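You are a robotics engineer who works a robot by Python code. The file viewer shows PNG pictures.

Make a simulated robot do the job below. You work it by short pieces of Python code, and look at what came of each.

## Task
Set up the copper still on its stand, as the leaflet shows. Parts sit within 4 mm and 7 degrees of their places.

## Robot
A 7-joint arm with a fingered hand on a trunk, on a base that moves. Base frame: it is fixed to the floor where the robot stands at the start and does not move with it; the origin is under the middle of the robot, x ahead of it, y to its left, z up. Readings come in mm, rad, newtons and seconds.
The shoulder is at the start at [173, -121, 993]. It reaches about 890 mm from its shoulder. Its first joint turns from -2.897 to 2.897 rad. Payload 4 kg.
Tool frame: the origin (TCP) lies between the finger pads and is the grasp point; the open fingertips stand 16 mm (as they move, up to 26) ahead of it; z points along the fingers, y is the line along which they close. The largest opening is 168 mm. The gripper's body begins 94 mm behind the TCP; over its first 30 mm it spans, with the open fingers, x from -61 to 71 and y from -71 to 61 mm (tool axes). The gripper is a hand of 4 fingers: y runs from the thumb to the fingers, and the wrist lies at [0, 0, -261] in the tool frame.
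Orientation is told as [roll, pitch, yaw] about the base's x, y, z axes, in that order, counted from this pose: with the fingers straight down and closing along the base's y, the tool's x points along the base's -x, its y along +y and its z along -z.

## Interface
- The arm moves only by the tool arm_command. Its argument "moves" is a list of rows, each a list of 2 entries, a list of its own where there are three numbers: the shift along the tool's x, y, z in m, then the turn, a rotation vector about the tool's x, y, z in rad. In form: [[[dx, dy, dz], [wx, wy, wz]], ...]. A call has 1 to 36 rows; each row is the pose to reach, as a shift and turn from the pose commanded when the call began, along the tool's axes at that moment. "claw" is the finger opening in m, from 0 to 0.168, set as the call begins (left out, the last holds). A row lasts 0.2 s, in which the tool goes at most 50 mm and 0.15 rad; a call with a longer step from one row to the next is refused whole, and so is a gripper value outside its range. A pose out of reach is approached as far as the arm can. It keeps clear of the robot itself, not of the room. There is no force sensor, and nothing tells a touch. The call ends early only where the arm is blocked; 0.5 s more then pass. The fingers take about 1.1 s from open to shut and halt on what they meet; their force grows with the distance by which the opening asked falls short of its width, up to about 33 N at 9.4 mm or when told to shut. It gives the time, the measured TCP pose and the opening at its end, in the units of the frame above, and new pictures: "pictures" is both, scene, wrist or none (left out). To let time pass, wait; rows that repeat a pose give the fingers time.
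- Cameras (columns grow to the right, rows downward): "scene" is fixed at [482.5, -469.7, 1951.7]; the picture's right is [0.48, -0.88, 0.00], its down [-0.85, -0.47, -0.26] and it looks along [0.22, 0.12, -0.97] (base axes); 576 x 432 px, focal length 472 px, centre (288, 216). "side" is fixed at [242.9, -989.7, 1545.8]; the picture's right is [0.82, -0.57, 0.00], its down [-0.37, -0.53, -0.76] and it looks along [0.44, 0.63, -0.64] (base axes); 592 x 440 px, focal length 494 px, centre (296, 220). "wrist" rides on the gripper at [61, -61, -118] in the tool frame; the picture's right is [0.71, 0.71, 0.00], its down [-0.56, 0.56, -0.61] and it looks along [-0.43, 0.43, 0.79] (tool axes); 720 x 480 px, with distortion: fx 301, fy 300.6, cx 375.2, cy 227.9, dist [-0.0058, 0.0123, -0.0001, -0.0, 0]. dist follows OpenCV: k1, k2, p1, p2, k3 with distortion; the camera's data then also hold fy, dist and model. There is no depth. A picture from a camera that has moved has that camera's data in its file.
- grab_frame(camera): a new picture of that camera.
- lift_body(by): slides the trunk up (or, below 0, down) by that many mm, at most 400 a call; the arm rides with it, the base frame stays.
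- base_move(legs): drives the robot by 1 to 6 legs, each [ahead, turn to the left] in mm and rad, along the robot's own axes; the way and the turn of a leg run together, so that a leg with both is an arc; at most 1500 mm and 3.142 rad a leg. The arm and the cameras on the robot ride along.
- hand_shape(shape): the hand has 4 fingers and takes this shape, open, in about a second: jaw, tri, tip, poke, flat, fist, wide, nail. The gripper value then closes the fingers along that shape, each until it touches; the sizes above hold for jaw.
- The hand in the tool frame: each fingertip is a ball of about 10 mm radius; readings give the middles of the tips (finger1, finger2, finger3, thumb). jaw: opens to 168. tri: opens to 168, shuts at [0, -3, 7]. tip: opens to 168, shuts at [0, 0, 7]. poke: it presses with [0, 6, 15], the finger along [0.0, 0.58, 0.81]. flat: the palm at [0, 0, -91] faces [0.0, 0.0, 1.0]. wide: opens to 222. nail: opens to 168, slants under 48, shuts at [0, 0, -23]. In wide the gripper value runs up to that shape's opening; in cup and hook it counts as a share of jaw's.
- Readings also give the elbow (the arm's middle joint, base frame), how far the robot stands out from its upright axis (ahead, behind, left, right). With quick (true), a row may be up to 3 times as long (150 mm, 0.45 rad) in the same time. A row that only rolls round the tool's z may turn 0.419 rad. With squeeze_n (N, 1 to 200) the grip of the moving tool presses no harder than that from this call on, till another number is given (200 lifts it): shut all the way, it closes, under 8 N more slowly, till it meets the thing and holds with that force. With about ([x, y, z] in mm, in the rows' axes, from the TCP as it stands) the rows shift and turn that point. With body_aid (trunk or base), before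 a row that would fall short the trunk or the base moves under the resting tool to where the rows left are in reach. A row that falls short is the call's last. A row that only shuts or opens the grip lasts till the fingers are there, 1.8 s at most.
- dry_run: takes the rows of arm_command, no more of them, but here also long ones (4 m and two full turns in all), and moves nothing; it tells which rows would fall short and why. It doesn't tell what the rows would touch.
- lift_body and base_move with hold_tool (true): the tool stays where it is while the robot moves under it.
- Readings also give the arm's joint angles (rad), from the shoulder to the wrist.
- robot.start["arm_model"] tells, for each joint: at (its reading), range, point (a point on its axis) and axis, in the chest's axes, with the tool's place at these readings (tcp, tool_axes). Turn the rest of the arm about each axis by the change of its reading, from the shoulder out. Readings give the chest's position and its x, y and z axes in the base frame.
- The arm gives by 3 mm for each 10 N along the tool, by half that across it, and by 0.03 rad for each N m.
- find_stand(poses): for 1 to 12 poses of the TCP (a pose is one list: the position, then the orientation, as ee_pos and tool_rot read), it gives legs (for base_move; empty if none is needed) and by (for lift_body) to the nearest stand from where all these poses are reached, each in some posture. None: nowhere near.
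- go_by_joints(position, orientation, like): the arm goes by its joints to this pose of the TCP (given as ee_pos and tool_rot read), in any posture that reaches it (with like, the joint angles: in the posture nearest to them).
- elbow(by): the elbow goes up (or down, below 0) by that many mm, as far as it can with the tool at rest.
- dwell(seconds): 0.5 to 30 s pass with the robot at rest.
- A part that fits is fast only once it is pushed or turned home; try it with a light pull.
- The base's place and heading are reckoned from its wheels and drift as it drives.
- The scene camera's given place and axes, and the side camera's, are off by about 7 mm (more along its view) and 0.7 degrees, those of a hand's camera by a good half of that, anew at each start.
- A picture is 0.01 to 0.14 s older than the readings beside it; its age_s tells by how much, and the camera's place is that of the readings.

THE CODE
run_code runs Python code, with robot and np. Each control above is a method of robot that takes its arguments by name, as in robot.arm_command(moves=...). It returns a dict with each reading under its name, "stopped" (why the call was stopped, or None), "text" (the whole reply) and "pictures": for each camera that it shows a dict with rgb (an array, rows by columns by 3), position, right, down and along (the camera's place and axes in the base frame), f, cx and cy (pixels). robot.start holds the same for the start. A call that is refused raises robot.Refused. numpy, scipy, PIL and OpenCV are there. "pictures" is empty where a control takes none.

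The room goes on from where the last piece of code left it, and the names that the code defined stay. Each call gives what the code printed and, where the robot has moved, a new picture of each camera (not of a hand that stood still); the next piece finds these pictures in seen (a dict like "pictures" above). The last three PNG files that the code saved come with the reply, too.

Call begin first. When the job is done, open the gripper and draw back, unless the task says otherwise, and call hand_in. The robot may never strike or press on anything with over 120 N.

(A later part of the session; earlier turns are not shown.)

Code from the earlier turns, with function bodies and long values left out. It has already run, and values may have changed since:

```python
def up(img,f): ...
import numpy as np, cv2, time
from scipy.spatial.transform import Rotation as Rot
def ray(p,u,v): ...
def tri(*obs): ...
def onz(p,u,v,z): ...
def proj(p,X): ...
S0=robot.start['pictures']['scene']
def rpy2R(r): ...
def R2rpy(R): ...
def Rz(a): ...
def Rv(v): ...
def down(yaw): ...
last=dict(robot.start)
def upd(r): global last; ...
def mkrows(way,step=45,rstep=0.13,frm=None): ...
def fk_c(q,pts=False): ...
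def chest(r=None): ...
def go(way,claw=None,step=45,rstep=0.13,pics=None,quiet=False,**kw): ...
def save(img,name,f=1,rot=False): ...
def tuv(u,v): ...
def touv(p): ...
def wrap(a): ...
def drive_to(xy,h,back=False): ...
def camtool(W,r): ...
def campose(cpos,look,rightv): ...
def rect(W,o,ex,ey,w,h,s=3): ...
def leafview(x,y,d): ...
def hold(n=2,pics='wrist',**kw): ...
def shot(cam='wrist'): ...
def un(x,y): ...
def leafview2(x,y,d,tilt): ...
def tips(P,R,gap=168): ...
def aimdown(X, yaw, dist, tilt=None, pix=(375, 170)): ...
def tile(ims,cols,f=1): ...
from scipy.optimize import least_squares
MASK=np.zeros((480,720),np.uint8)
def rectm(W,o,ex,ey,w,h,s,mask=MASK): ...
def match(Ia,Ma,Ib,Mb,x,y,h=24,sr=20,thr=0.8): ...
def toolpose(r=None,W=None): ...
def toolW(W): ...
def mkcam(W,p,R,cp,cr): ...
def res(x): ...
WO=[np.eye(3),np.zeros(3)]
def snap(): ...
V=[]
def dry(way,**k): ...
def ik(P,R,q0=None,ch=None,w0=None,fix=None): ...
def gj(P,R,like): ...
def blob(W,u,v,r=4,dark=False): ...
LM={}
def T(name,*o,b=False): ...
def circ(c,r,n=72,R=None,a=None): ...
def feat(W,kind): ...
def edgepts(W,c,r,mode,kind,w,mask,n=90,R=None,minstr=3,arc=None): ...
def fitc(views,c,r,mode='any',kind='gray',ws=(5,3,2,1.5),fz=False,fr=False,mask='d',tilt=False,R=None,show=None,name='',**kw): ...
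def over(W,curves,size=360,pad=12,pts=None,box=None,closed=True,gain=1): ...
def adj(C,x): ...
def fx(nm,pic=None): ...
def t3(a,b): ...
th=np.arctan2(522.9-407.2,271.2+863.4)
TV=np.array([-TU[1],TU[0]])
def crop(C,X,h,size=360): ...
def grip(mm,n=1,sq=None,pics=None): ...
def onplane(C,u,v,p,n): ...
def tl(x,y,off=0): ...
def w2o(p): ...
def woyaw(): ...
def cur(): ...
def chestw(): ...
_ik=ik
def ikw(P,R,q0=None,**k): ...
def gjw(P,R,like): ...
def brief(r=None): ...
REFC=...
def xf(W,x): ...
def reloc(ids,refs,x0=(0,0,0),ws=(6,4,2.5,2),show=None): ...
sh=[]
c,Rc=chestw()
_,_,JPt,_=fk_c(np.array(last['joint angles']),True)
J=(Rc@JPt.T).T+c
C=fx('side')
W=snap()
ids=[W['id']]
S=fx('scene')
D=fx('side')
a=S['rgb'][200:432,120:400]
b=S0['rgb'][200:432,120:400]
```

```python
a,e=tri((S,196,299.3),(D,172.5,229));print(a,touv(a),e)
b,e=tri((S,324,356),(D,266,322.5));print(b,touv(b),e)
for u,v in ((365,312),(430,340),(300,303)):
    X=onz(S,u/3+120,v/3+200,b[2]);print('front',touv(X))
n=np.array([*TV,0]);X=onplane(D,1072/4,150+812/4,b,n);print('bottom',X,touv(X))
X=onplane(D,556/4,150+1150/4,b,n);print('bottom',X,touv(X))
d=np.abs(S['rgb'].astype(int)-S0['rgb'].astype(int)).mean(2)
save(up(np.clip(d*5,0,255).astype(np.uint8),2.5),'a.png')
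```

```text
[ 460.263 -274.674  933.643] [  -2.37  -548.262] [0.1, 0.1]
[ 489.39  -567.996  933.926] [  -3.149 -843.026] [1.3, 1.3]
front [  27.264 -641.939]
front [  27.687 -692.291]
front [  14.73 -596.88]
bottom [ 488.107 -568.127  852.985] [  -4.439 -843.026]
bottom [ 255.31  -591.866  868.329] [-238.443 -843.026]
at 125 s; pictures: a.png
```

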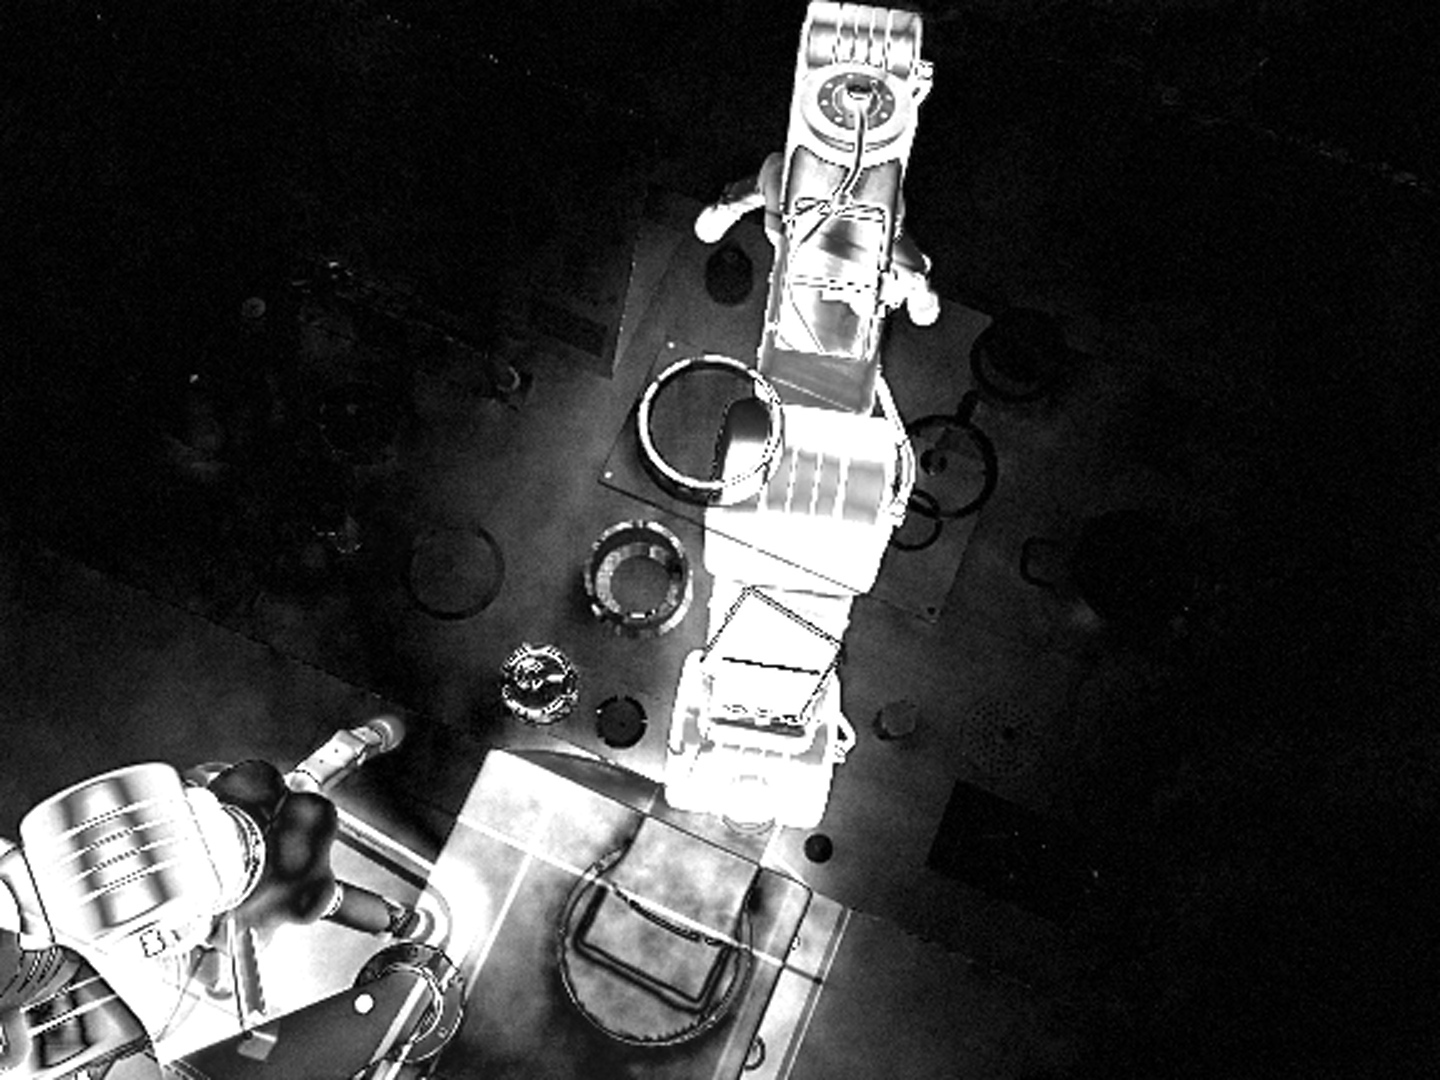

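```python
ZT=757.;ZB=773.5
def W3(u,v,z): return np.array([*tuv(u,v),z])
def cyl(c,r,z0,z1): 
    c=np.array(c[:2],float)
    def f(X):
        a=np.linalg.norm(X[:,:2]-c,axis=1)-r;b=np.maximum(z0-X[:,2],X[:,2]-z1)
        return np.hypot(np.maximum(a,0),np.maximum(b,0))+np.minimum(np.maximum(a,b),0)
    return f
def box(c,half,R):
    c=np.array(c,float);half=np.array(half,float)
    def f(X):
        q=np.abs((X-c)@R)-half;return np.linalg.norm(np.maximum(q,0),axis=1)+np.minimum(q.max(1),0)
    return f
def ubox(u0,u1,v0,v1,z0,z1): return box(W3((u0+u1)/2,(v0+v1)/2,(z0+z1)/2),np.abs([u1-u0,v1-v0,z1-z0])/2,Rz(th))
def tor(c,R,r):
    c=np.array(c,float);return lambda X: np.hypot(np.linalg.norm(X[:,:2]-c[:2],axis=1)-R,X[:,2]-c[2])-r
def cap(a,b,r):
    a=np.array(a,float);b=np.array(b,float)
    def f(X):
        t=np.clip((X-a)@(b-a)/((b-a)@(b-a)),0,1);return np.linalg.norm(X-a-t[:,None]*(b-a),axis=1)-r
    return f
def uni(*fs): return lambda X: np.min([f(X) for f in fs],0)
lbr=np.array([855.6,-147.8,760]);ltr=np.array([1005.7,-130,1021.]);ly=(ltr-lbr)/np.linalg.norm(ltr-lbr);lx=np.array([*TV,0]);lx-=ly*(lx@ly);lx/=np.linalg.norm(lx)
OB={'table':ubox(0,635,0,-1140,720,ZT),'board':ubox(290,472,-497,-882,ZT,ZB),'heater':cyl(LM['heater'],76,ZB,828),
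'ring':uni(tor([867.8,-499.8,946],45.6,5.5),cap([935.6,-492.6,775],[935.6,-492.6,955],7),cap([912,-495,946],[935,-492.6,946],7)),'smallring':tor([867.5,-499.7,776],31.5,3),
'leaflet':uni(box((lbr+ltr)/2+lx*213,[215,153,3],np.array([lx,ly,np.cross(lx,ly)]).T),ubox(405,560,-40,-450,ZT,765),ubox(470,545,-60,-430,ZT,900)),
'bar':uni(cyl([1036,-358],24,ZT,865),cap(LM['barL']+[-5,9,0],LM['barR']+[5,-9,0],12)),
'cooler':cyl([1067,-518],50,ZT,847),'pot':uni(cyl([899,-706],72,ZT,870),cap([872,-625,850],[926,-787,850],25)),'sieve':uni(cyl([716,-684],42,ZT,762),cyl([716,-684],8,ZT,793)),
'press':uni(ubox(45,155,-945,-1095,ZT,795),cap([613,-687,790],[613,-687,920],6),cap([623,-782,790],[623,-782,920],6)),
'jar1':cyl(LM['brownjar'],19,ZT,832),'jar2':cyl(LM['whitejar'],18,ZT,831),'tray':ubox(135,245,-670,-803,ZT,792),'nut':cyl([529,-572],15,ZT,774),
'rack':ubox(35,105,-512,-708,ZT,792),'coil':uni(cyl(LM['coil'],34,790,880),cyl(LM['coil'],12,790,907)),'funnel':cyl([540,-346.5],24,790,820),'thermo':cyl(LM['thermo'],6,790,868),
'column':cyl(LM['column'],55,ZT,847),'basket':uni(cyl([679,49.5],43,ZT,797),cyl([679,49.5],8,ZT,819)),'dome':uni(cyl([623,192],56,ZT,825),cyl([623,192],13,ZT,857)),
'pipe':uni(cap([772,160,880],[790,-60,850],10),cap([772,160,757],[772,160,880],14),cap([790,-61,757],[790,-61,850],12),cap([778,108,880],[778,108,895],11)),'bottle':cyl([1015,-204],27,ZT,834)}
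def finger(tr,tz):
    b=np.array([45.,-103]);t=np.array([tr,tz]);d=min(np.linalg.norm(t-b),121.9);e=(t-b)/np.linalg.norm(t-b);a=(60**2-62**2+d*d)/(2*d);h=np.sqrt(max(60**2-a*a,0))
    return b,b+e*a+np.array([e[1],-e[0]])*h,t
def handsph(shape,gap):
    S=[];L=[]
    for i,dv in enumerate(([1,0],[0,1],[-1,0],[0,-1])):
        tr,tz=gap/2+9.4,7
        if shape in('tip','nail') and i%2==0: tr,tz=124,-12.5
        elif shape=='nail' and gap<=48: tz=-23
        b,m,t=finger(tr,tz);dv=np.array(dv)
        for s in np.linspace(0,1,7): q=b+(m-b)*s;S.append([*(dv*q[0]),q[1],11.5]);L.append('prox%d'%(i+1))
        for s in np.linspace(1/8,1,8): q=m+(t-m)*s;S.append([*(dv*q[0]),q[1],10 if s<1 else 9.5]);L.append(('dist%d' if s<.8 else 'tip%d')%(i+1))
        S.append([*(dv*42),-110,17]);L.append('knuckle')
    for a in np.arange(12)*np.pi/6:
        for r_,z,rr in((30,-106,15),(30,-125,17),(22,-145,15)): S.append([r_*np.cos(a),r_*np.sin(a),z,rr]);L.append('palm')
    S+=[[0,0,-111,20],[0,0,-170,35],[0,0,-200,42],[0,0,-230,48],[0,0,-261,58],[64,-64,-126,19],[50,-50,-130,10],[38,-38,-135,10]];L+=['palm','wrist','wrist','wrist','wrist','cam','cam','cam']
    return np.array(S),L
def clear(P,R,shape='jaw',gap=168,skip=(),q=None,extra=None,top=3):
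    S,L=handsph(shape,gap)
    if extra is not None: S=np.vstack([S,extra]);L=L+['held']*len(extra)
    X=S[:,:3]@R.T+P;rad=S[:,3]
    if q is not None:
        c,Rc=chestw();J=fk_c(q,True)[2]@Rc.T+c
        for a,b,r_ in((2,3,55),(3,4,50),(4,5,52)):
            for s in np.linspace(0,1,5): X=np.vstack([X,J[a]+(J[b]-J[a])*s]);rad=np.append(rad,r_);L=L+['arm%d'%a]
    out=[]
    for k,f in OB.items():
        if k in skip: continue
        d=f(X)-rad;i=d.argmin();out.append((round(float(d[i]),1),k,L[i]))
    return sorted(out)[:top]
def chk(way,shape=None,gap=None,skip=(),extra=None,frm=None,arm=True,pr=True):
    shape=shape or last['shape'];gap=last['finger_gap'] if gap is None else gap
    pp,Rp=frm or cur();best={};q=np.array(last['joint angles']);emax=0
    for w in way:
        p,R=np.array(w[0],float),(Rp if w[1] is None else w[1]);rv=Rot.from_matrix(Rp.T@R).as_rotvec()
        n=max(1,int(np.linalg.norm(p-pp)/8),int(np.linalg.norm(rv)/.06))
        for i in range(1,n+1):
            pi,Ri=pp+(p-pp)*i/n,Rp@Rv(rv*i/n);qq=None
            if arm and (i%5==0 or i==n): q,e=ikw(pi,Ri,q);qq=q;emax=max(emax,e)
            for d,k,l in clear(pi,Ri,shape,gap,skip,qq,extra,top=5):
                if k not in best or d<best[k][0]: best[k]=(d,k,l)
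        pp,Rp=p,R
    o=sorted(best.values())[:4]
    if pr: print('clear',o,'ikerr %.1f'%emax)
    return o[0][0]
def sgo(way,margin=12,skip=(),extra=None,gap=None,**k):
    if isinstance(way,tuple): way=[way]
    d=chk(way,skip=skip,extra=extra,gap=gap)
    assert d>=margin,'too close'
    t=robot.dry_run(moves=mkrows(way,k.get('step',45),k.get('rstep',.13)))['text']
    assert 'every row' in t,t
    return go(way,**k)
def look(n=1):
    hold(n,None);return snap()
print(clear(*cur()))
ids=[22]
for P,yaw in [((950,-330,950),0.25),((1000,-350,960),1.0),((900,-300,950),-0.35)]:
    chk([(np.array(P,float),down(yaw))])
```

```text
[(105.0, 'ring', 'tip4'), (123.4, 'leaflet', 'tip2'), (168.6, 'bar', 'tip3')]
clear [(62.9, 'ring', 'tip4'), (63.3, 'bar', 'tip3'), (94.9, 'leaflet', 'tip2'), (105.6, 'heater', 'tip1')] ikerr 0.0
clear [(45.9, 'ring', 'tip1'), (72.0, 'bar', 'tip4'), (115.6, 'heater', 'tip2'), (116.6, 'cooler', 'tip4')] ikerr 0.0
clear [(47.7, 'ring', 'tip4'), (63.6, 'bar', 'tip3'), (67.7, 'leaflet', 'tip2'), (105.5, 'heater', 'tip1')] ikerr 0.0
at 125 s; pictures: none, as the robot has not moved
```

```python
ids=[22]
for P,yaw in [((900,-300,930),-0.35),((960,-310,930),0.3),((1010,-330,940),0.9)]:
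    sgo([(np.array(P,float),down(yaw))]);ids.append(look()['id'])
print(ids)
save(tile([crop(V[i],[1015,-204,795],55,600) for i in ids],2),'a.png')
```

```text
clear [(44.3, 'ring', 'tip4'), (45.2, 'bar', 'tip3'), (64.4, 'leaflet', 'tip2'), (85.5, 'heater', 'tip1')] ikerr 0.0
t 126.0 W [ 900.3 -301.3  929. ] rpy [-0.005 -0.004 -0.354] gap 167.5 q [-0.024, -0.302, 0.356, 1.876, 0.01, 0.909, -0.799] chestz 1104.0 stop None
clear [(37.8, 'bar', 'tip3'), (51.5, 'ring', 'tip4'), (63.4, 'leaflet', 'tip2'), (84.3, 'heater', 'tip1')] ikerr 0.0
t 128.0 W [ 959.5 -311.   930. ] rpy [0.003 0.005 0.301] gap 167.5 q [0.066, -0.339, 0.548, 1.569, -0.009, 1.028, -1.494] chestz 1104.0 stop None
clear [(46.8, 'bar', 'tip4'), (67.3, 'ring', 'tip1'), (77.8, 'leaflet', 'tip2'), (86.9, 'heater', 'tip1')] ikerr 0.0
t 129.9 W [1010.1 -329.   940.4] rpy [0.001 0.003 0.909] gap 167.5 q [0.122, -0.344, 0.707, 1.264, 0.002, 1.175, -2.162] chestz 1104.0 stop None
[22, 23, 24, 25]
at 130 s; pictures: scene, wrist, side, a.png
```

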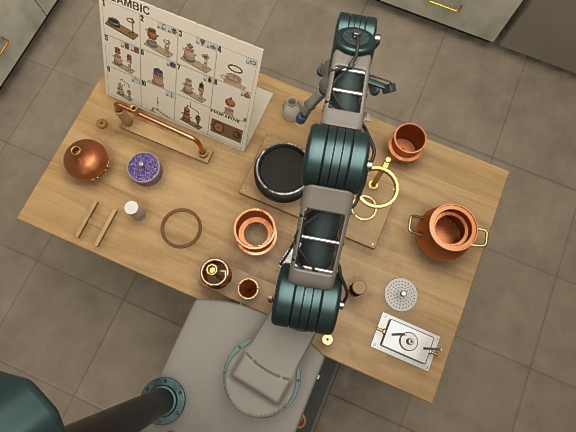

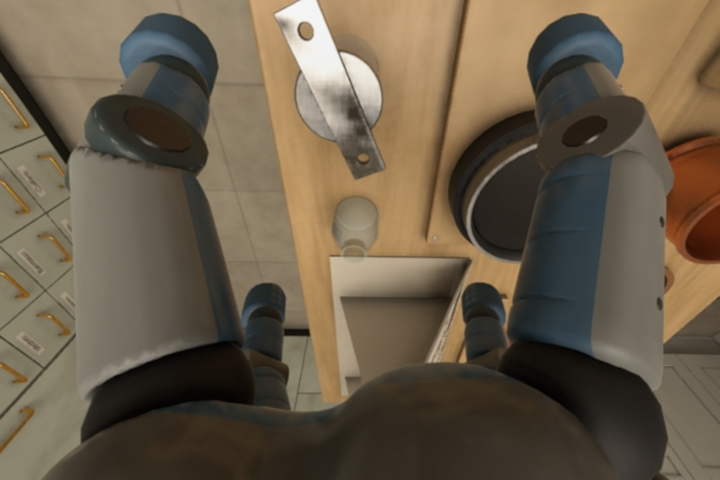

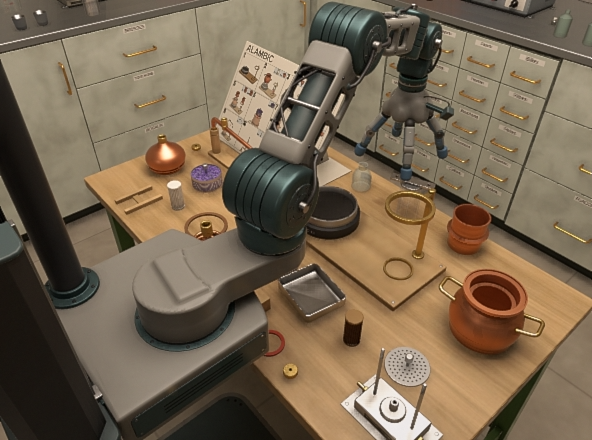

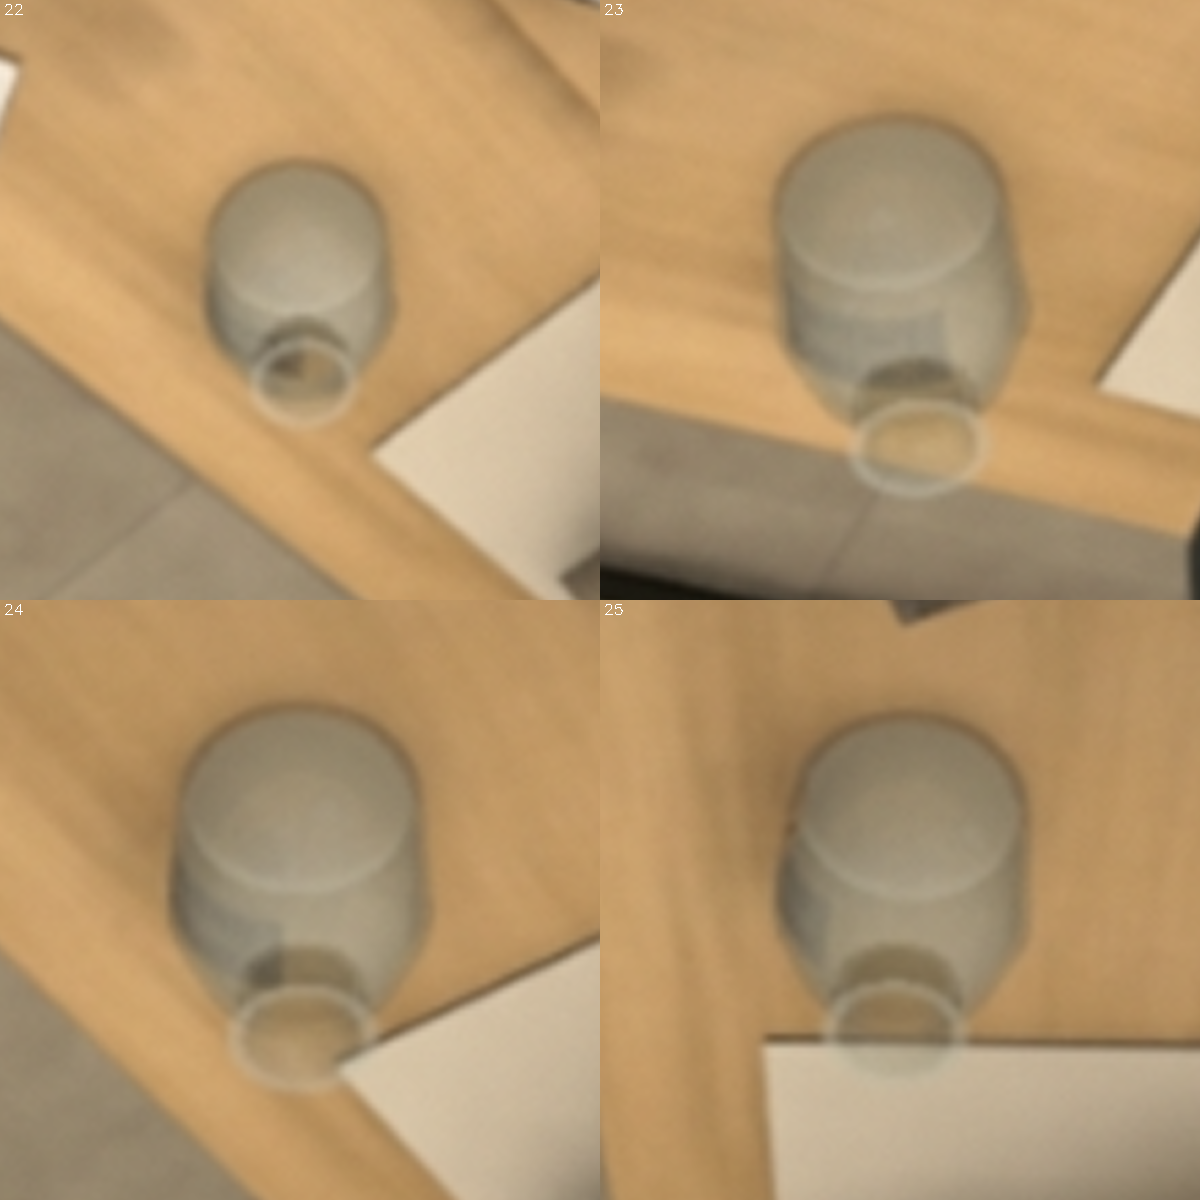

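```python
def cu(W,X,h,size,x,y):
    u=proj(W,X)[0];return u+(np.array([x,y])-size/2)*2*h/size
X0=[1015,-204,795]
lip,e=tri(*[(V[i],*cu(V[i],X0,55,600,*p)) for i,p in zip(ids,[(303,381),(319,446),(303,436),(296,428)])]);print(lip,e)
bs,e=tri(*[(V[i],*cu(V[i],X0,55,600,*p)) for i,p in zip(ids,[(297,238),(289,202),(300,199),(308,205)])]);print(bs,e)
sh=[]
cl,rl=fitc(ids,lip,12.5,'ridge','b',ws=(2,1.5,1.5),show=sh,name='lip',minstr=2)
cb,rb=fitc(ids,[*cl[:2],757],26,'dn','b',ws=(2,1.5,1.5),show=sh,name='base',arc=('near',1.3),minstr=2)
def lathe(c,prof,R=None,n=48):
    R=np.eye(3) if R is None else R
    return [circ(np.array(c)+R[:,2]*z,r,n,R=R) for r,z in prof]
for i in ids: sh.append(over(V[i],lathe([*cl[:2],ZT],[(26,0),(26,44),(13,62),(14,cl[2]-ZT)])))
save(tile(sh,4),'a.png')
```

```text
[1014.343 -205.055  835.357] [0.1, 0.9, 0.3, 0.7]
[1014.728 -204.159  761.993] [0.2, 0.9, 0.5, 0.3]
lip c [1014.31 -204.97  836.4 ] r 12.10  n [90, 90, 86, 82] med px 0.22
base c [1012.97 -204.88  766.94] r 30.06  n [1, 0, 6, 5] med px 0.04
at 130 s; pictures: a.png
```

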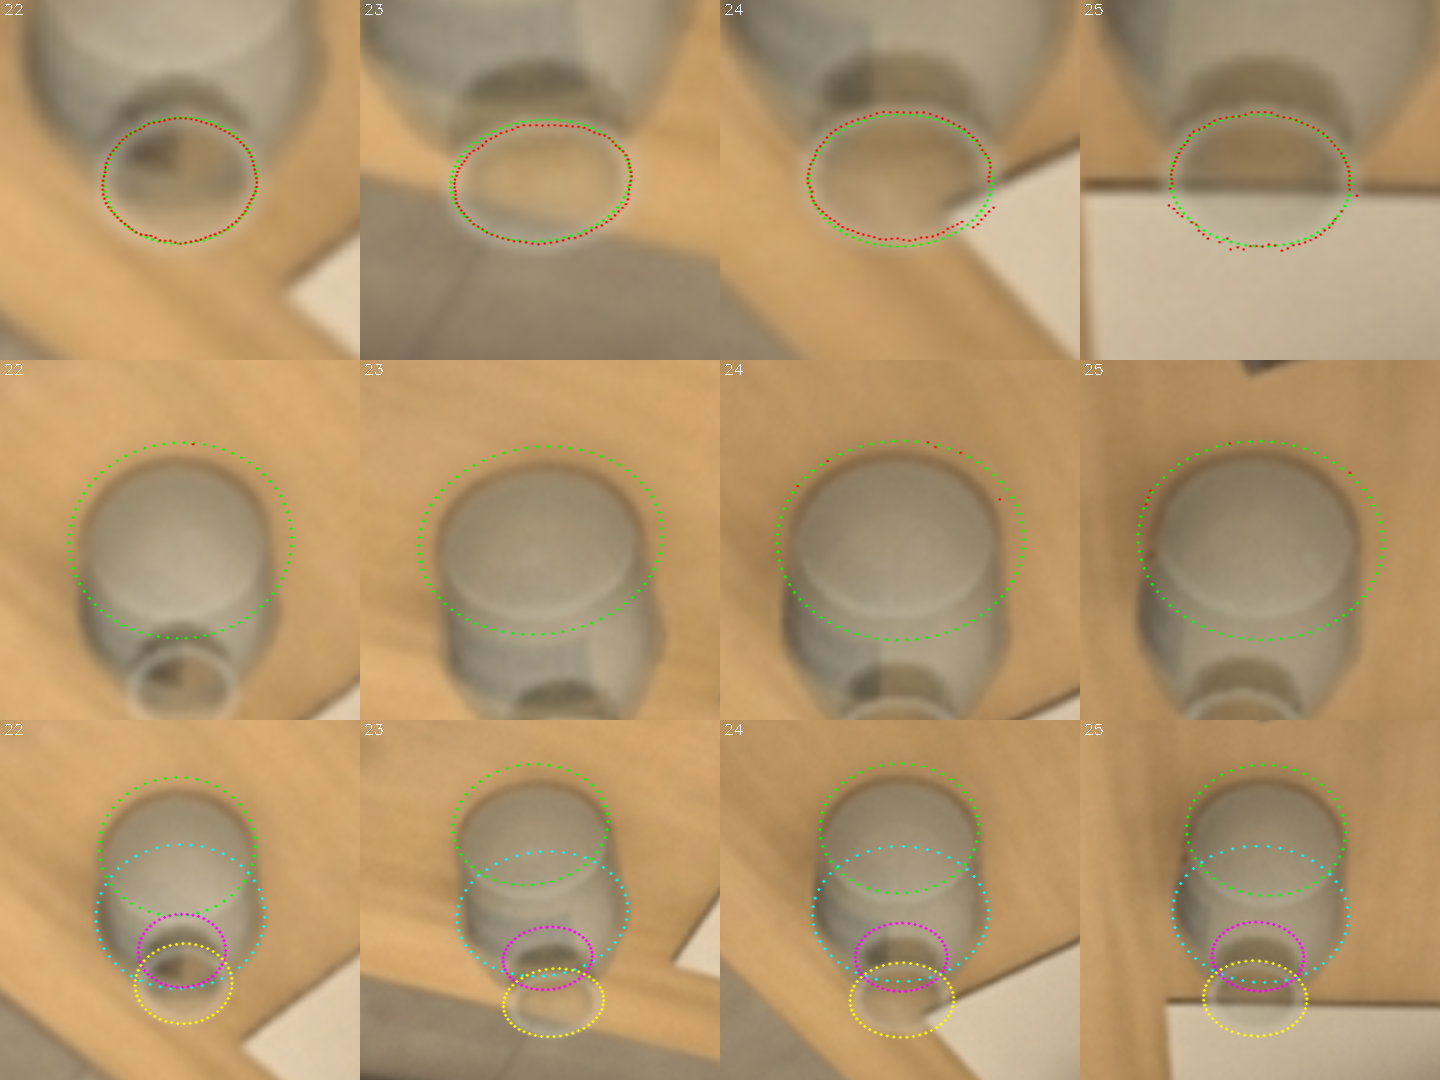

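```python
def hp(I): return cv2.GaussianBlur(I,(0,0),1.0)-cv2.GaussianBlur(I,(0,0),6)
def sweep(ids,xy,zs,h=25):
    sc=[]
    for z in zs:
        Is=[rectm(V[i],np.array([xy[0]-h,xy[1]-h,z]),np.array([1,0,0.]),np.array([0,1,0.]),2*h,2*h,1) for i in ids]
        Is=[hp(I)[4:-4,4:-4].ravel() for I,m in Is if m.min()>0]
        if len(Is)<2: sc.append(-1);continue
        Cc=np.corrcoef(Is);sc.append((Cc.sum()-len(Is))/(len(Is)*(len(Is)-1)))
    k=int(np.argmax(sc));print(xy,'z',zs[k],'ncc %.2f'%sc[k],len(Is))
zs=np.arange(750,785,.5)
allv=list(range(5,26))
for xy in ((985,-260),(1045,-260),(700,-190),(650,-20),(700,-120),(740,-440),(730,-600),(600,-530)): sweep(allv,xy,zs,22)
for xy in ((820,-420),(900,-400),(820,-520),(810,-380)): sweep(allv,xy,zs,22)
cb,rb=fitc(ids,[*cl[:2],761],24.5,'up','rb',ws=(2,1.5,1.5),name='base',arc=('near',1.5),minstr=2)
sh=[over(V[i],lathe([*cl[:2],760],[(24,0),(25,47),(12,65),(13.5,76)]),size=600) for i in ids]
save(tile(sh,2),'a.png')
```

```text
(985, -260) z 765.0 ncc 0.47 11
(1045, -260) z 757.0 ncc 0.49 11
(700, -190) z 762.0 ncc 0.83 6
(650, -20) z 750.0 ncc 0.67 3
(700, -120) z 761.0 ncc 0.88 6
(740, -440) z 784.5 ncc 0.31 8
(730, -600) z 759.0 ncc 0.81 5
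(600, -530) z 758.5 ncc 0.71 2
(820, -420) z 775.5 ncc 0.39 9
(900, -400) z 779.5 ncc 0.72 9
(820, -520) z 769.5 ncc 0.61 7
(810, -380) z 768.5 ncc 0.32 10
base c [1014.53 -204.61  765.1 ] r 25.84  n [43, 39, 43, 43] med px 0.31
at 130 s; pictures: a.png
```

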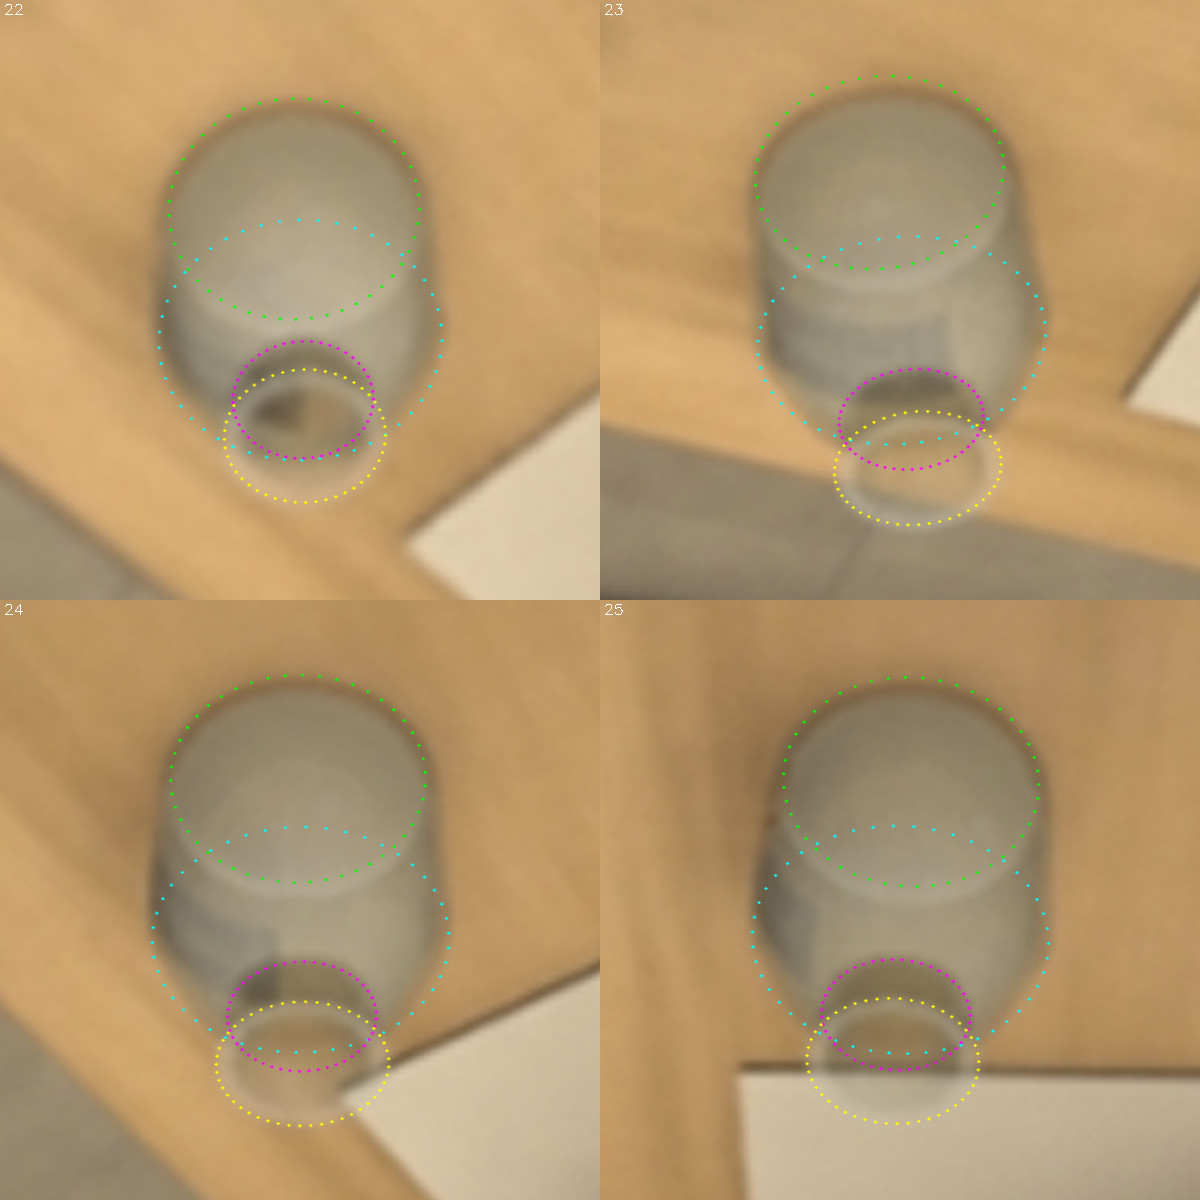

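```python
ZT=760.5;ZB=775.
OB['table']=ubox(0,635,0,-1140,720,ZT);OB['board']=ubox(290,472,-497,-882,ZT,ZB);OB['smallring']=tor([867.5,-499.7,778],31.5,3)
BOT=np.array([1014.4,-204.9]);OB['bottle']=uni(cyl(BOT,25,ZT,ZT+48),cyl(BOT,13.5,ZT,ZT+76))
def fine(P,R,n=2,tol=0.6,step=10,quiet=True,**k):
    for i in range(n):
        p,Rc=cur();e=np.array(P)-p;er=Rot.from_matrix(R@Rc.T).as_rotvec()
        if np.linalg.norm(e)<tol and np.linalg.norm(er)<0.004: break
        r=go([(P,R),(P,R)],step=step,quiet=True,**k)
        if r['stopped']: break
    p,Rc=cur();print('fine err',(p-P).round(1),(Rot.from_matrix(Rc@R.T).as_rotvec()*1000).round(0),'gap',last['finger_gap'])
grip(52,2)
Rb=down(th+np.pi/4)
P1=np.array([*BOT,872.])
sgo([(np.array([1010,-320,915.]),Rb),(np.array([1010,-290,905.]),Rb),(P1+[0,-30,0],Rb,25),(P1,Rb,12)],margin=10)
fine(P1,Rb)
W=look();print(last['fingertips'])
save(over(W,lathe([*BOT,ZT],[(25,2),(25,44),(12,62),(13.5,76)]),size=700,pad=60),'a.png')
```

```text
clear [(13.0, 'bar', 'tip1'), (16.0, 'leaflet', 'prox2'), (20.3, 'bottle', 'tip3'), (71.6, 'heater', 'tip1')] ikerr 0.0
t 134.9 W [1014.6 -205.   871.9] rpy [-0.001 -0.002  0.882] gap 50.8 q [-0.082, -0.304, 0.993, 1.0, 0.003, 1.147, -1.974] chestz 1104.0 stop None
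fine err [ 0.3  0.  -0.2] [ 1. -2.  6.] gap 50.8
[[35.8, 0.5, 7.1], [-0.2, 34.2, 6.6], [-35.0, -0.8, 6.6], [-0.5, -35.4, 7.7]]
at 136 s; pictures: scene, wrist, side, a.png
```

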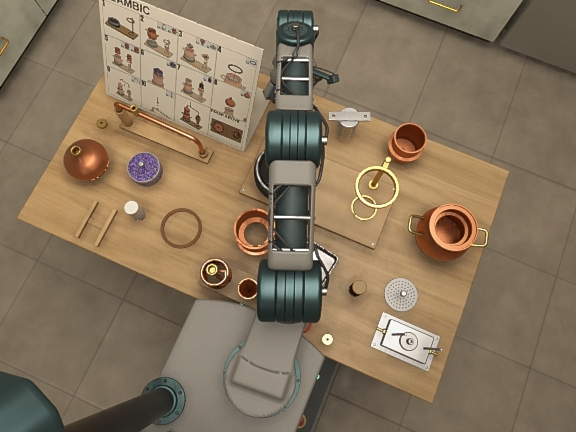

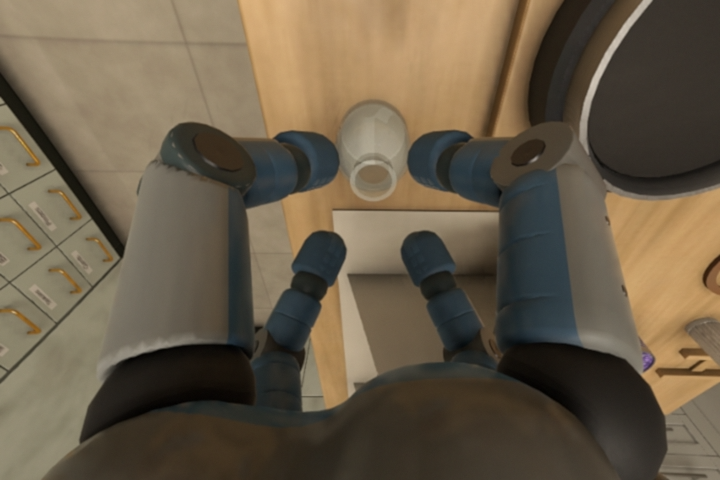

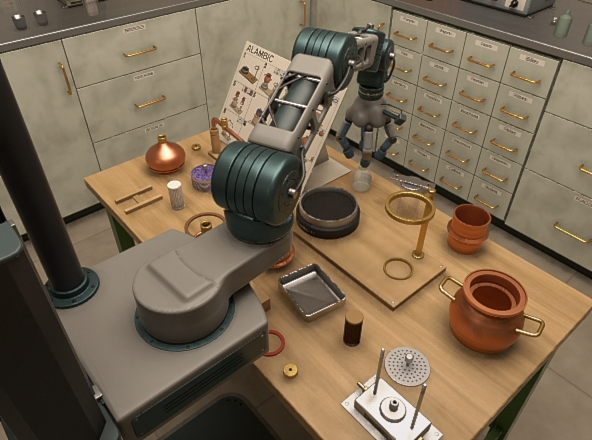

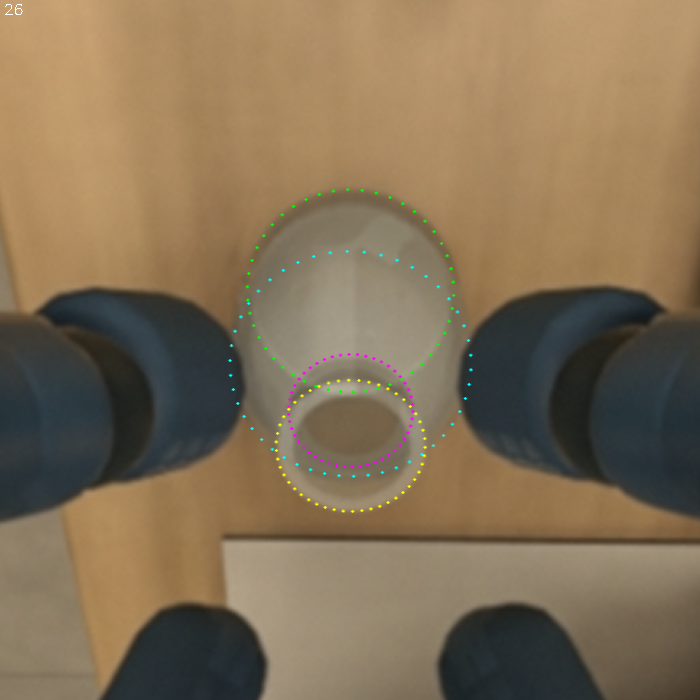

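```python
P=np.array([*BOT,836.])
sgo([(P,Rb,10)],skip=('bottle',),margin=8);fine(P,Rb)
grip(0,2,sq=7);print(last['finger_gap'],last['fingertips']);hold(3,None);print(last['finger_gap'],last['fingertips'])
Wg=snap()
go([(P+[0,0,20],Rb,7)]);print(last['finger_gap'],last['fingertips'])
W=look()
save(tile([over(Wg,lathe([*BOT,ZT],[(25,2),(13.5,76)]),size=600,pad=60),over(W,lathe([*BOT,ZT+20],[(25,2),(13.5,76)]),size=600,pad=60)],2),'a.png')
```

```text
clear [(17.9, 'leaflet', 'prox2'), (47.2, 'bar', 'prox1'), (59.0, 'table', 'tip1'), (61.0, 'heater', 'dist1')] ikerr 0.0
t 137.5 W [1013.7 -204.9  836.5] rpy [0.002 0.006 0.883] gap 50.8 q [-0.086, -0.298, 1.066, 0.991, 0.002, 1.091, -1.974] chestz 1104.0 stop None
fine err [ 0.2  0.2 -0.6] [ 1. -3. -3.] gap 50.8
21.4 [[21.7, 0.3, 7.9], [-0.2, 21.2, 6.7], [-19.0, -0.1, 7.4], [-0.2, -20.0, 7.1]]
21.4 [[21.7, 0.3, 7.9], [-0.2, 21.2, 6.7], [-19.0, -0.1, 7.4], [0.4, -20.7, 6.7]]
t 142.1 W [1016.1 -205.2  856.3] rpy [-0.002 -0.002  0.883] gap 22.1 q [-0.082, -0.3, 1.023, 0.998, 0.003, 1.117, -1.976] chestz 1104.0 stop None
22.1 [[21.7, 0.3, 7.9], [0.3, 20.2, 5.4], [-19.0, -0.1, 7.4], [-0.1, -20.3, 5.3]]
at 143 s; pictures: scene, wrist, side, a.png
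```

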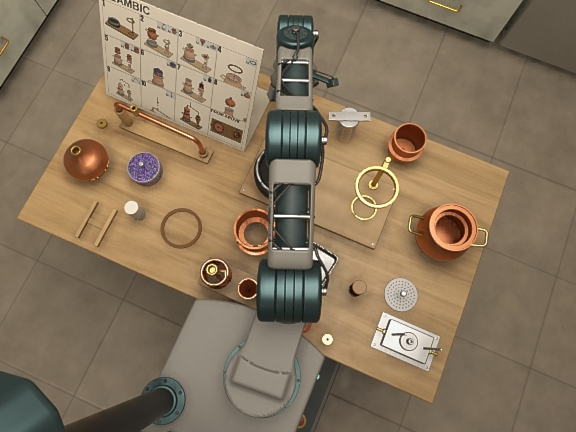

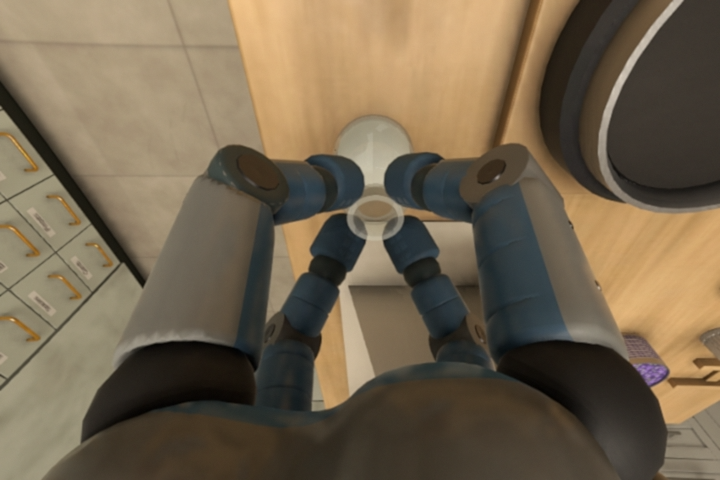

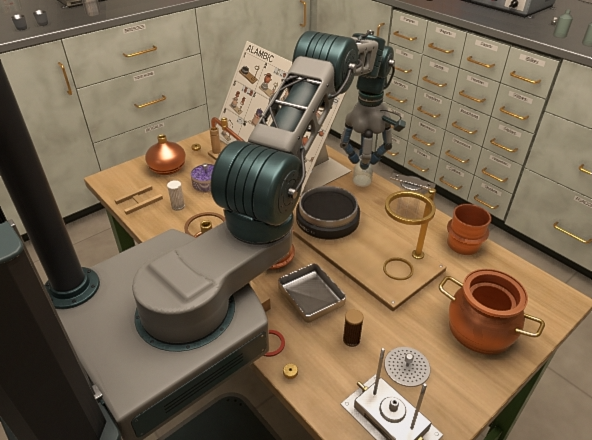

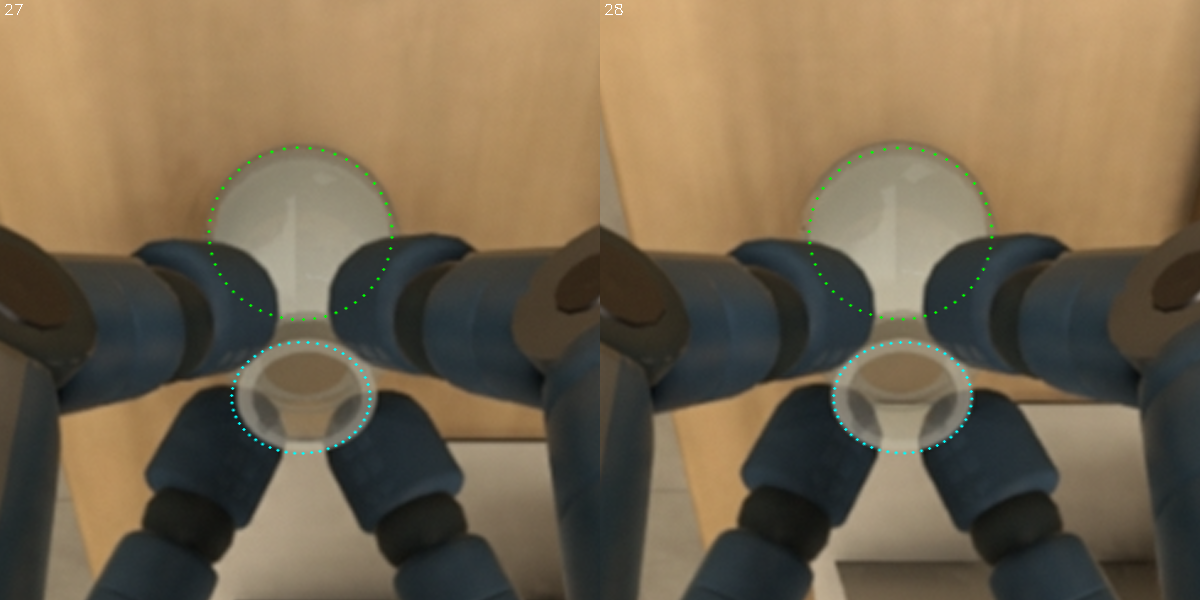

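```python
def heldcyl(r,z0,z1,n=8):
    return np.array([[ (r-4)*np.cos(a),(r-4)*np.sin(a),z,4] for z in np.linspace(z0+4,z1-4,max(2,int((z1-z0)/15))) for a in np.arange(n)*2*np.pi/n])
ob_b=OB.pop('bottle');hb=heldcyl(25,25,75.5,12)
B2=tuv(322,-703)
R2=down(-2.24)
sgo([(np.array([1012,-225,900.]),Rb,15),(np.array([990,-280,960.]),Rb,25),(np.array([880,-340,1020.]),Rb,35)],extra=hb)
sgo([(np.array([820,-370,1030.]),down(-0.7)),(np.array([*B2,1020.]),R2),(np.array([*B2,875.]),R2,25)],extra=hb,margin=8)
fine(np.array([*B2,862.]),R2)
W=look()
```

```text
clear [(12.6, 'bar', 'held'), (27.2, 'table', 'held'), (29.9, 'leaflet', 'knuckle'), (62.4, 'board', 'held')] ikerr 0.0
t 145.6 W [ 880.4 -340.6 1020. ] rpy [0.006 0.001 0.892] gap 22.1 q [0.192, -0.522, 0.159, 1.806, -0.01, 1.182, -2.025] chestz 1104.0 stop None
clear [(11.6, 'ring', 'prox2'), (24.5, 'board', 'held'), (29.0, 'heater', 'held'), (39.0, 'table', 'held')] ikerr 0.0
t 152.2 W [ 798.6 -396.   876.9] rpy [ 0.    -0.003 -2.238] gap 21.4 q [-0.173, 0.133, 0.108, 2.471, 0.003, 0.564, 0.803] chestz 1104.0 stop None
fine err [ 0.5 -0.3 -0.1] [-0. -1. -2.] gap 21.9
at 155 s; pictures: scene, wrist, side
```

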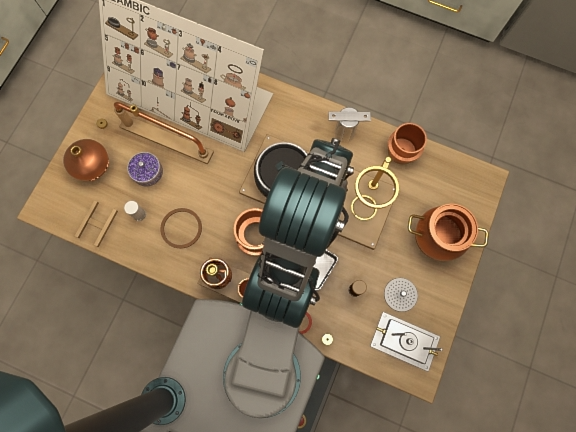

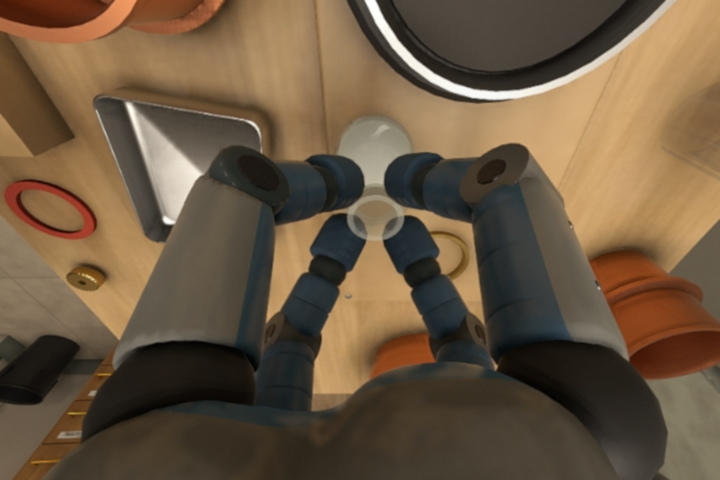

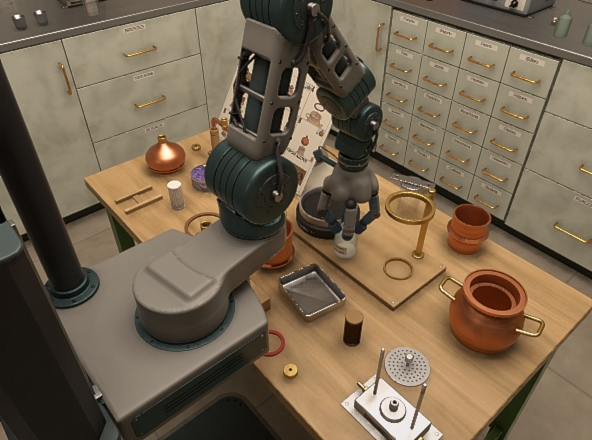

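```python
P=np.array([*B2,850.3])
go([(P,R2,3)]);fine(P,R2,1)
grip(38,3);print(last['finger_gap'])
W1=snap()
sgo([(P+[0,0,26],R2,8),(np.array([*tuv(300,-690),900]),R2,15),(np.array([*tuv(290,-680),1010]),R2,30)],margin=5)
W=look()
save(tile([over(W1,lathe([*B2,ZB],[(25,2),(13.5,76)]),size=600,pad=60),over(W,lathe([*B2,ZB],[(25,2),(13.5,76)]),size=600,pad=30)],2),'a.png')
```

```text
t 156.4 W [ 798.7 -395.3  850.1] rpy [ 0.    -0.002 -2.242] gap 21.8 q [-0.175, 0.134, 0.209, 2.482, 0.002, 0.452, 0.808] chestz 1104.0 stop None
fine err [ 0.1  0.4 -0.2] [-1.  1. -2.] gap 21.8
38.9
clear [(11.4, 'ring', 'prox2'), (25.7, 'heater', 'tip1'), (61.7, 'column', 'dist4'), (67.5, 'board', 'tip1')] ikerr 0.0
t 160.5 W [ 763.6 -375.6 1010. ] rpy [ 0.004  0.002 -2.233] gap 38.8 q [-0.243, 0.143, -0.356, 2.374, 0.002, 1.119, 0.857] chestz 1104.0 stop None
at 161 s; pictures: scene, wrist, side, a.png
```

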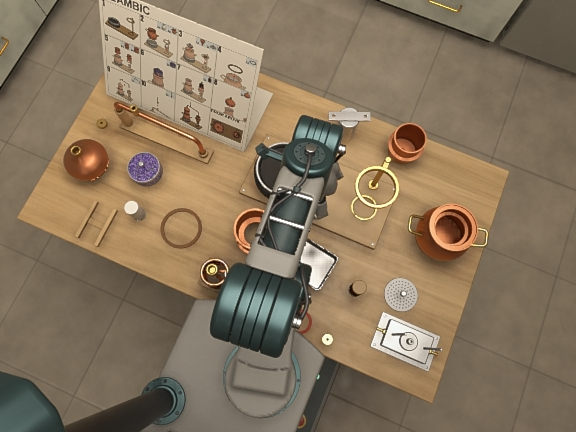

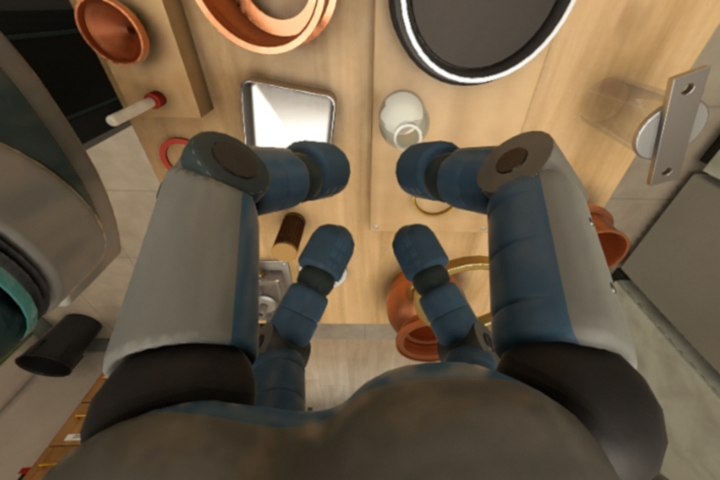

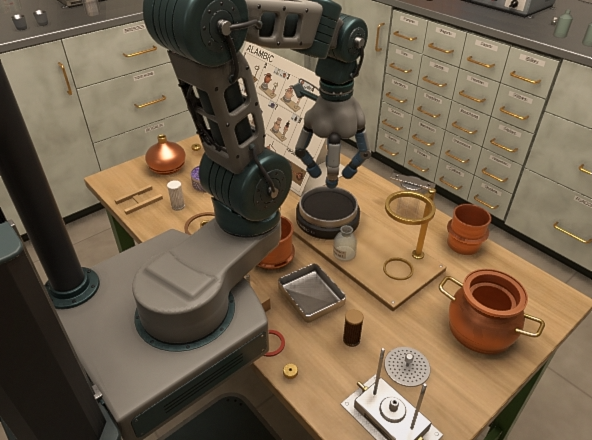

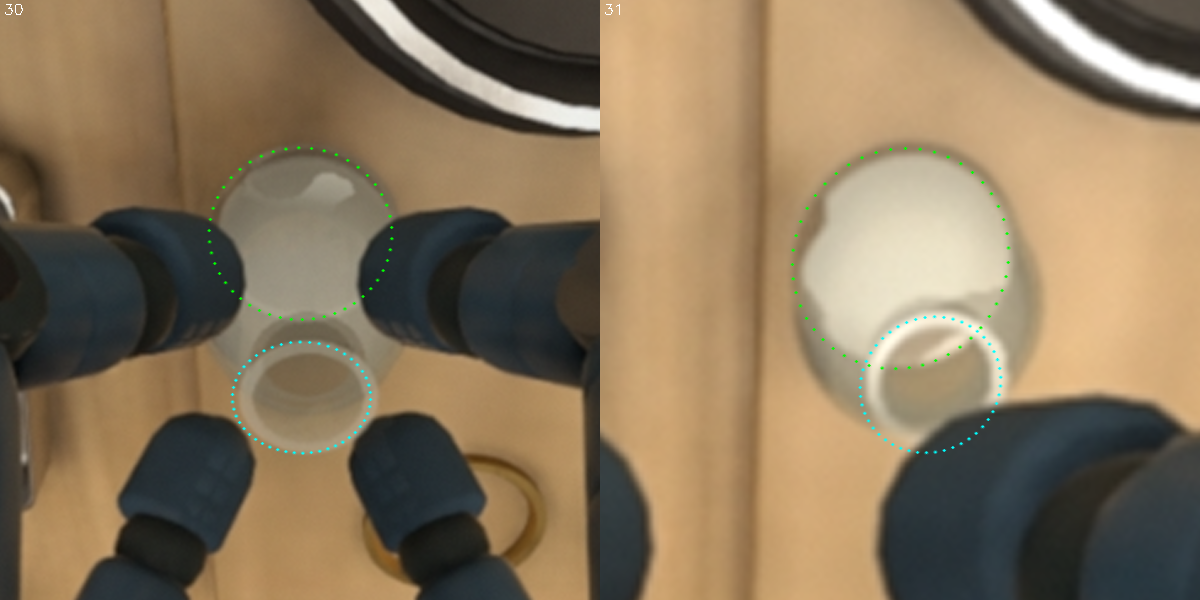

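```python
OB['bottle']=uni(cyl(B2,25,ZB,ZB+46),cyl(B2,19,ZB,ZB+55),cyl(B2,13.5,ZB,ZB+76))
grip(168)
sgo([(np.array([*tuv(300,-690),1100]),down(-3.8))])
upd(robot.base_move(legs=[[-280,0]]));brief()
def tiltR(alpha,theta,cam=0.0):
    f=np.array([np.cos(alpha),np.sin(alpha),0]);return Rv(np.cross(f,[0,0,1])*theta)@down(alpha-1.25*np.pi+cam)
ids=[]
sgo([(W3(170,-720,1060),tiltR(th,0.8))]);ids.append(look()['id'])
sgo([(W3(250,-760,1000),tiltR(th,1.1))]);ids.append(look()['id'])
sh=[];reloc(ids,['heater','smallring','ring','column'],show=sh);print(touv(chestw()[0]))
save(tile(sh,2),'a.png')
```

```text
clear [(50.7, 'ring', 'tip2'), (149.6, 'column', 'tip4'), (151.6, 'bottle', 'tip2'), (169.1, 'heater', 'tip1')] ikerr 0.0
t 165.1 W [ 775.5 -386.5 1099.7] rpy [-0.    -0.003  2.477] gap 167.6 q [-0.456, 0.559, -0.319, 2.026, -0.014, 1.436, 2.243] chestz 1104.0 stop None
t 167.1 W [ 496.2 -413.7 1099.5] rpy [-0.    -0.002  2.479] gap 167.6 q [-0.454, 0.559, -0.318, 2.026, -0.014, 1.435, 2.241] chestz 1103.4 stop None
clear [(137.6, 'coil', 'tip3'), (143.7, 'thermo', 'tip3'), (158.2, 'column', 'tip3'), (179.8, 'ring', 'tip1')] ikerr 0.0
t 169.0 W [ 649.6 -428.2 1059.8] rpy [-0.625  0.531  2.288] gap 167.6 q [-0.354, 0.621, -0.367, 2.491, -0.201, 0.236, 2.206] chestz 1103.4 stop None
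clear [(94.1, 'ring', 'tip2'), (97.2, 'column', 'tip3'), (107.6, 'jar1', 'tip2'), (110.5, 'bottle', 'tip3')] ikerr 0.0
t 170.4 W [ 731.9 -459.1 1002.7] rpy [-0.944  0.68   2.101] gap 167.6 q [-0.271, 0.679, 0.169, 2.522, -0.438, -0.565, 1.915] chestz 1103.7 stop None
reloc [ 1.335 -0.241 -4.388] med 0.16137046079533293 [(32, 'heater', 67), (32, 'smallring', 86), (32, 'ring', 40), (32, 'column', 62), (33, 'heater', 30), (33, 'smallring', 88), (33, 'ring', 81), (33, 'column', 0)]
[-426.977 -734.694]
at 171 s; pictures: scene, wrist, side, a.png
```

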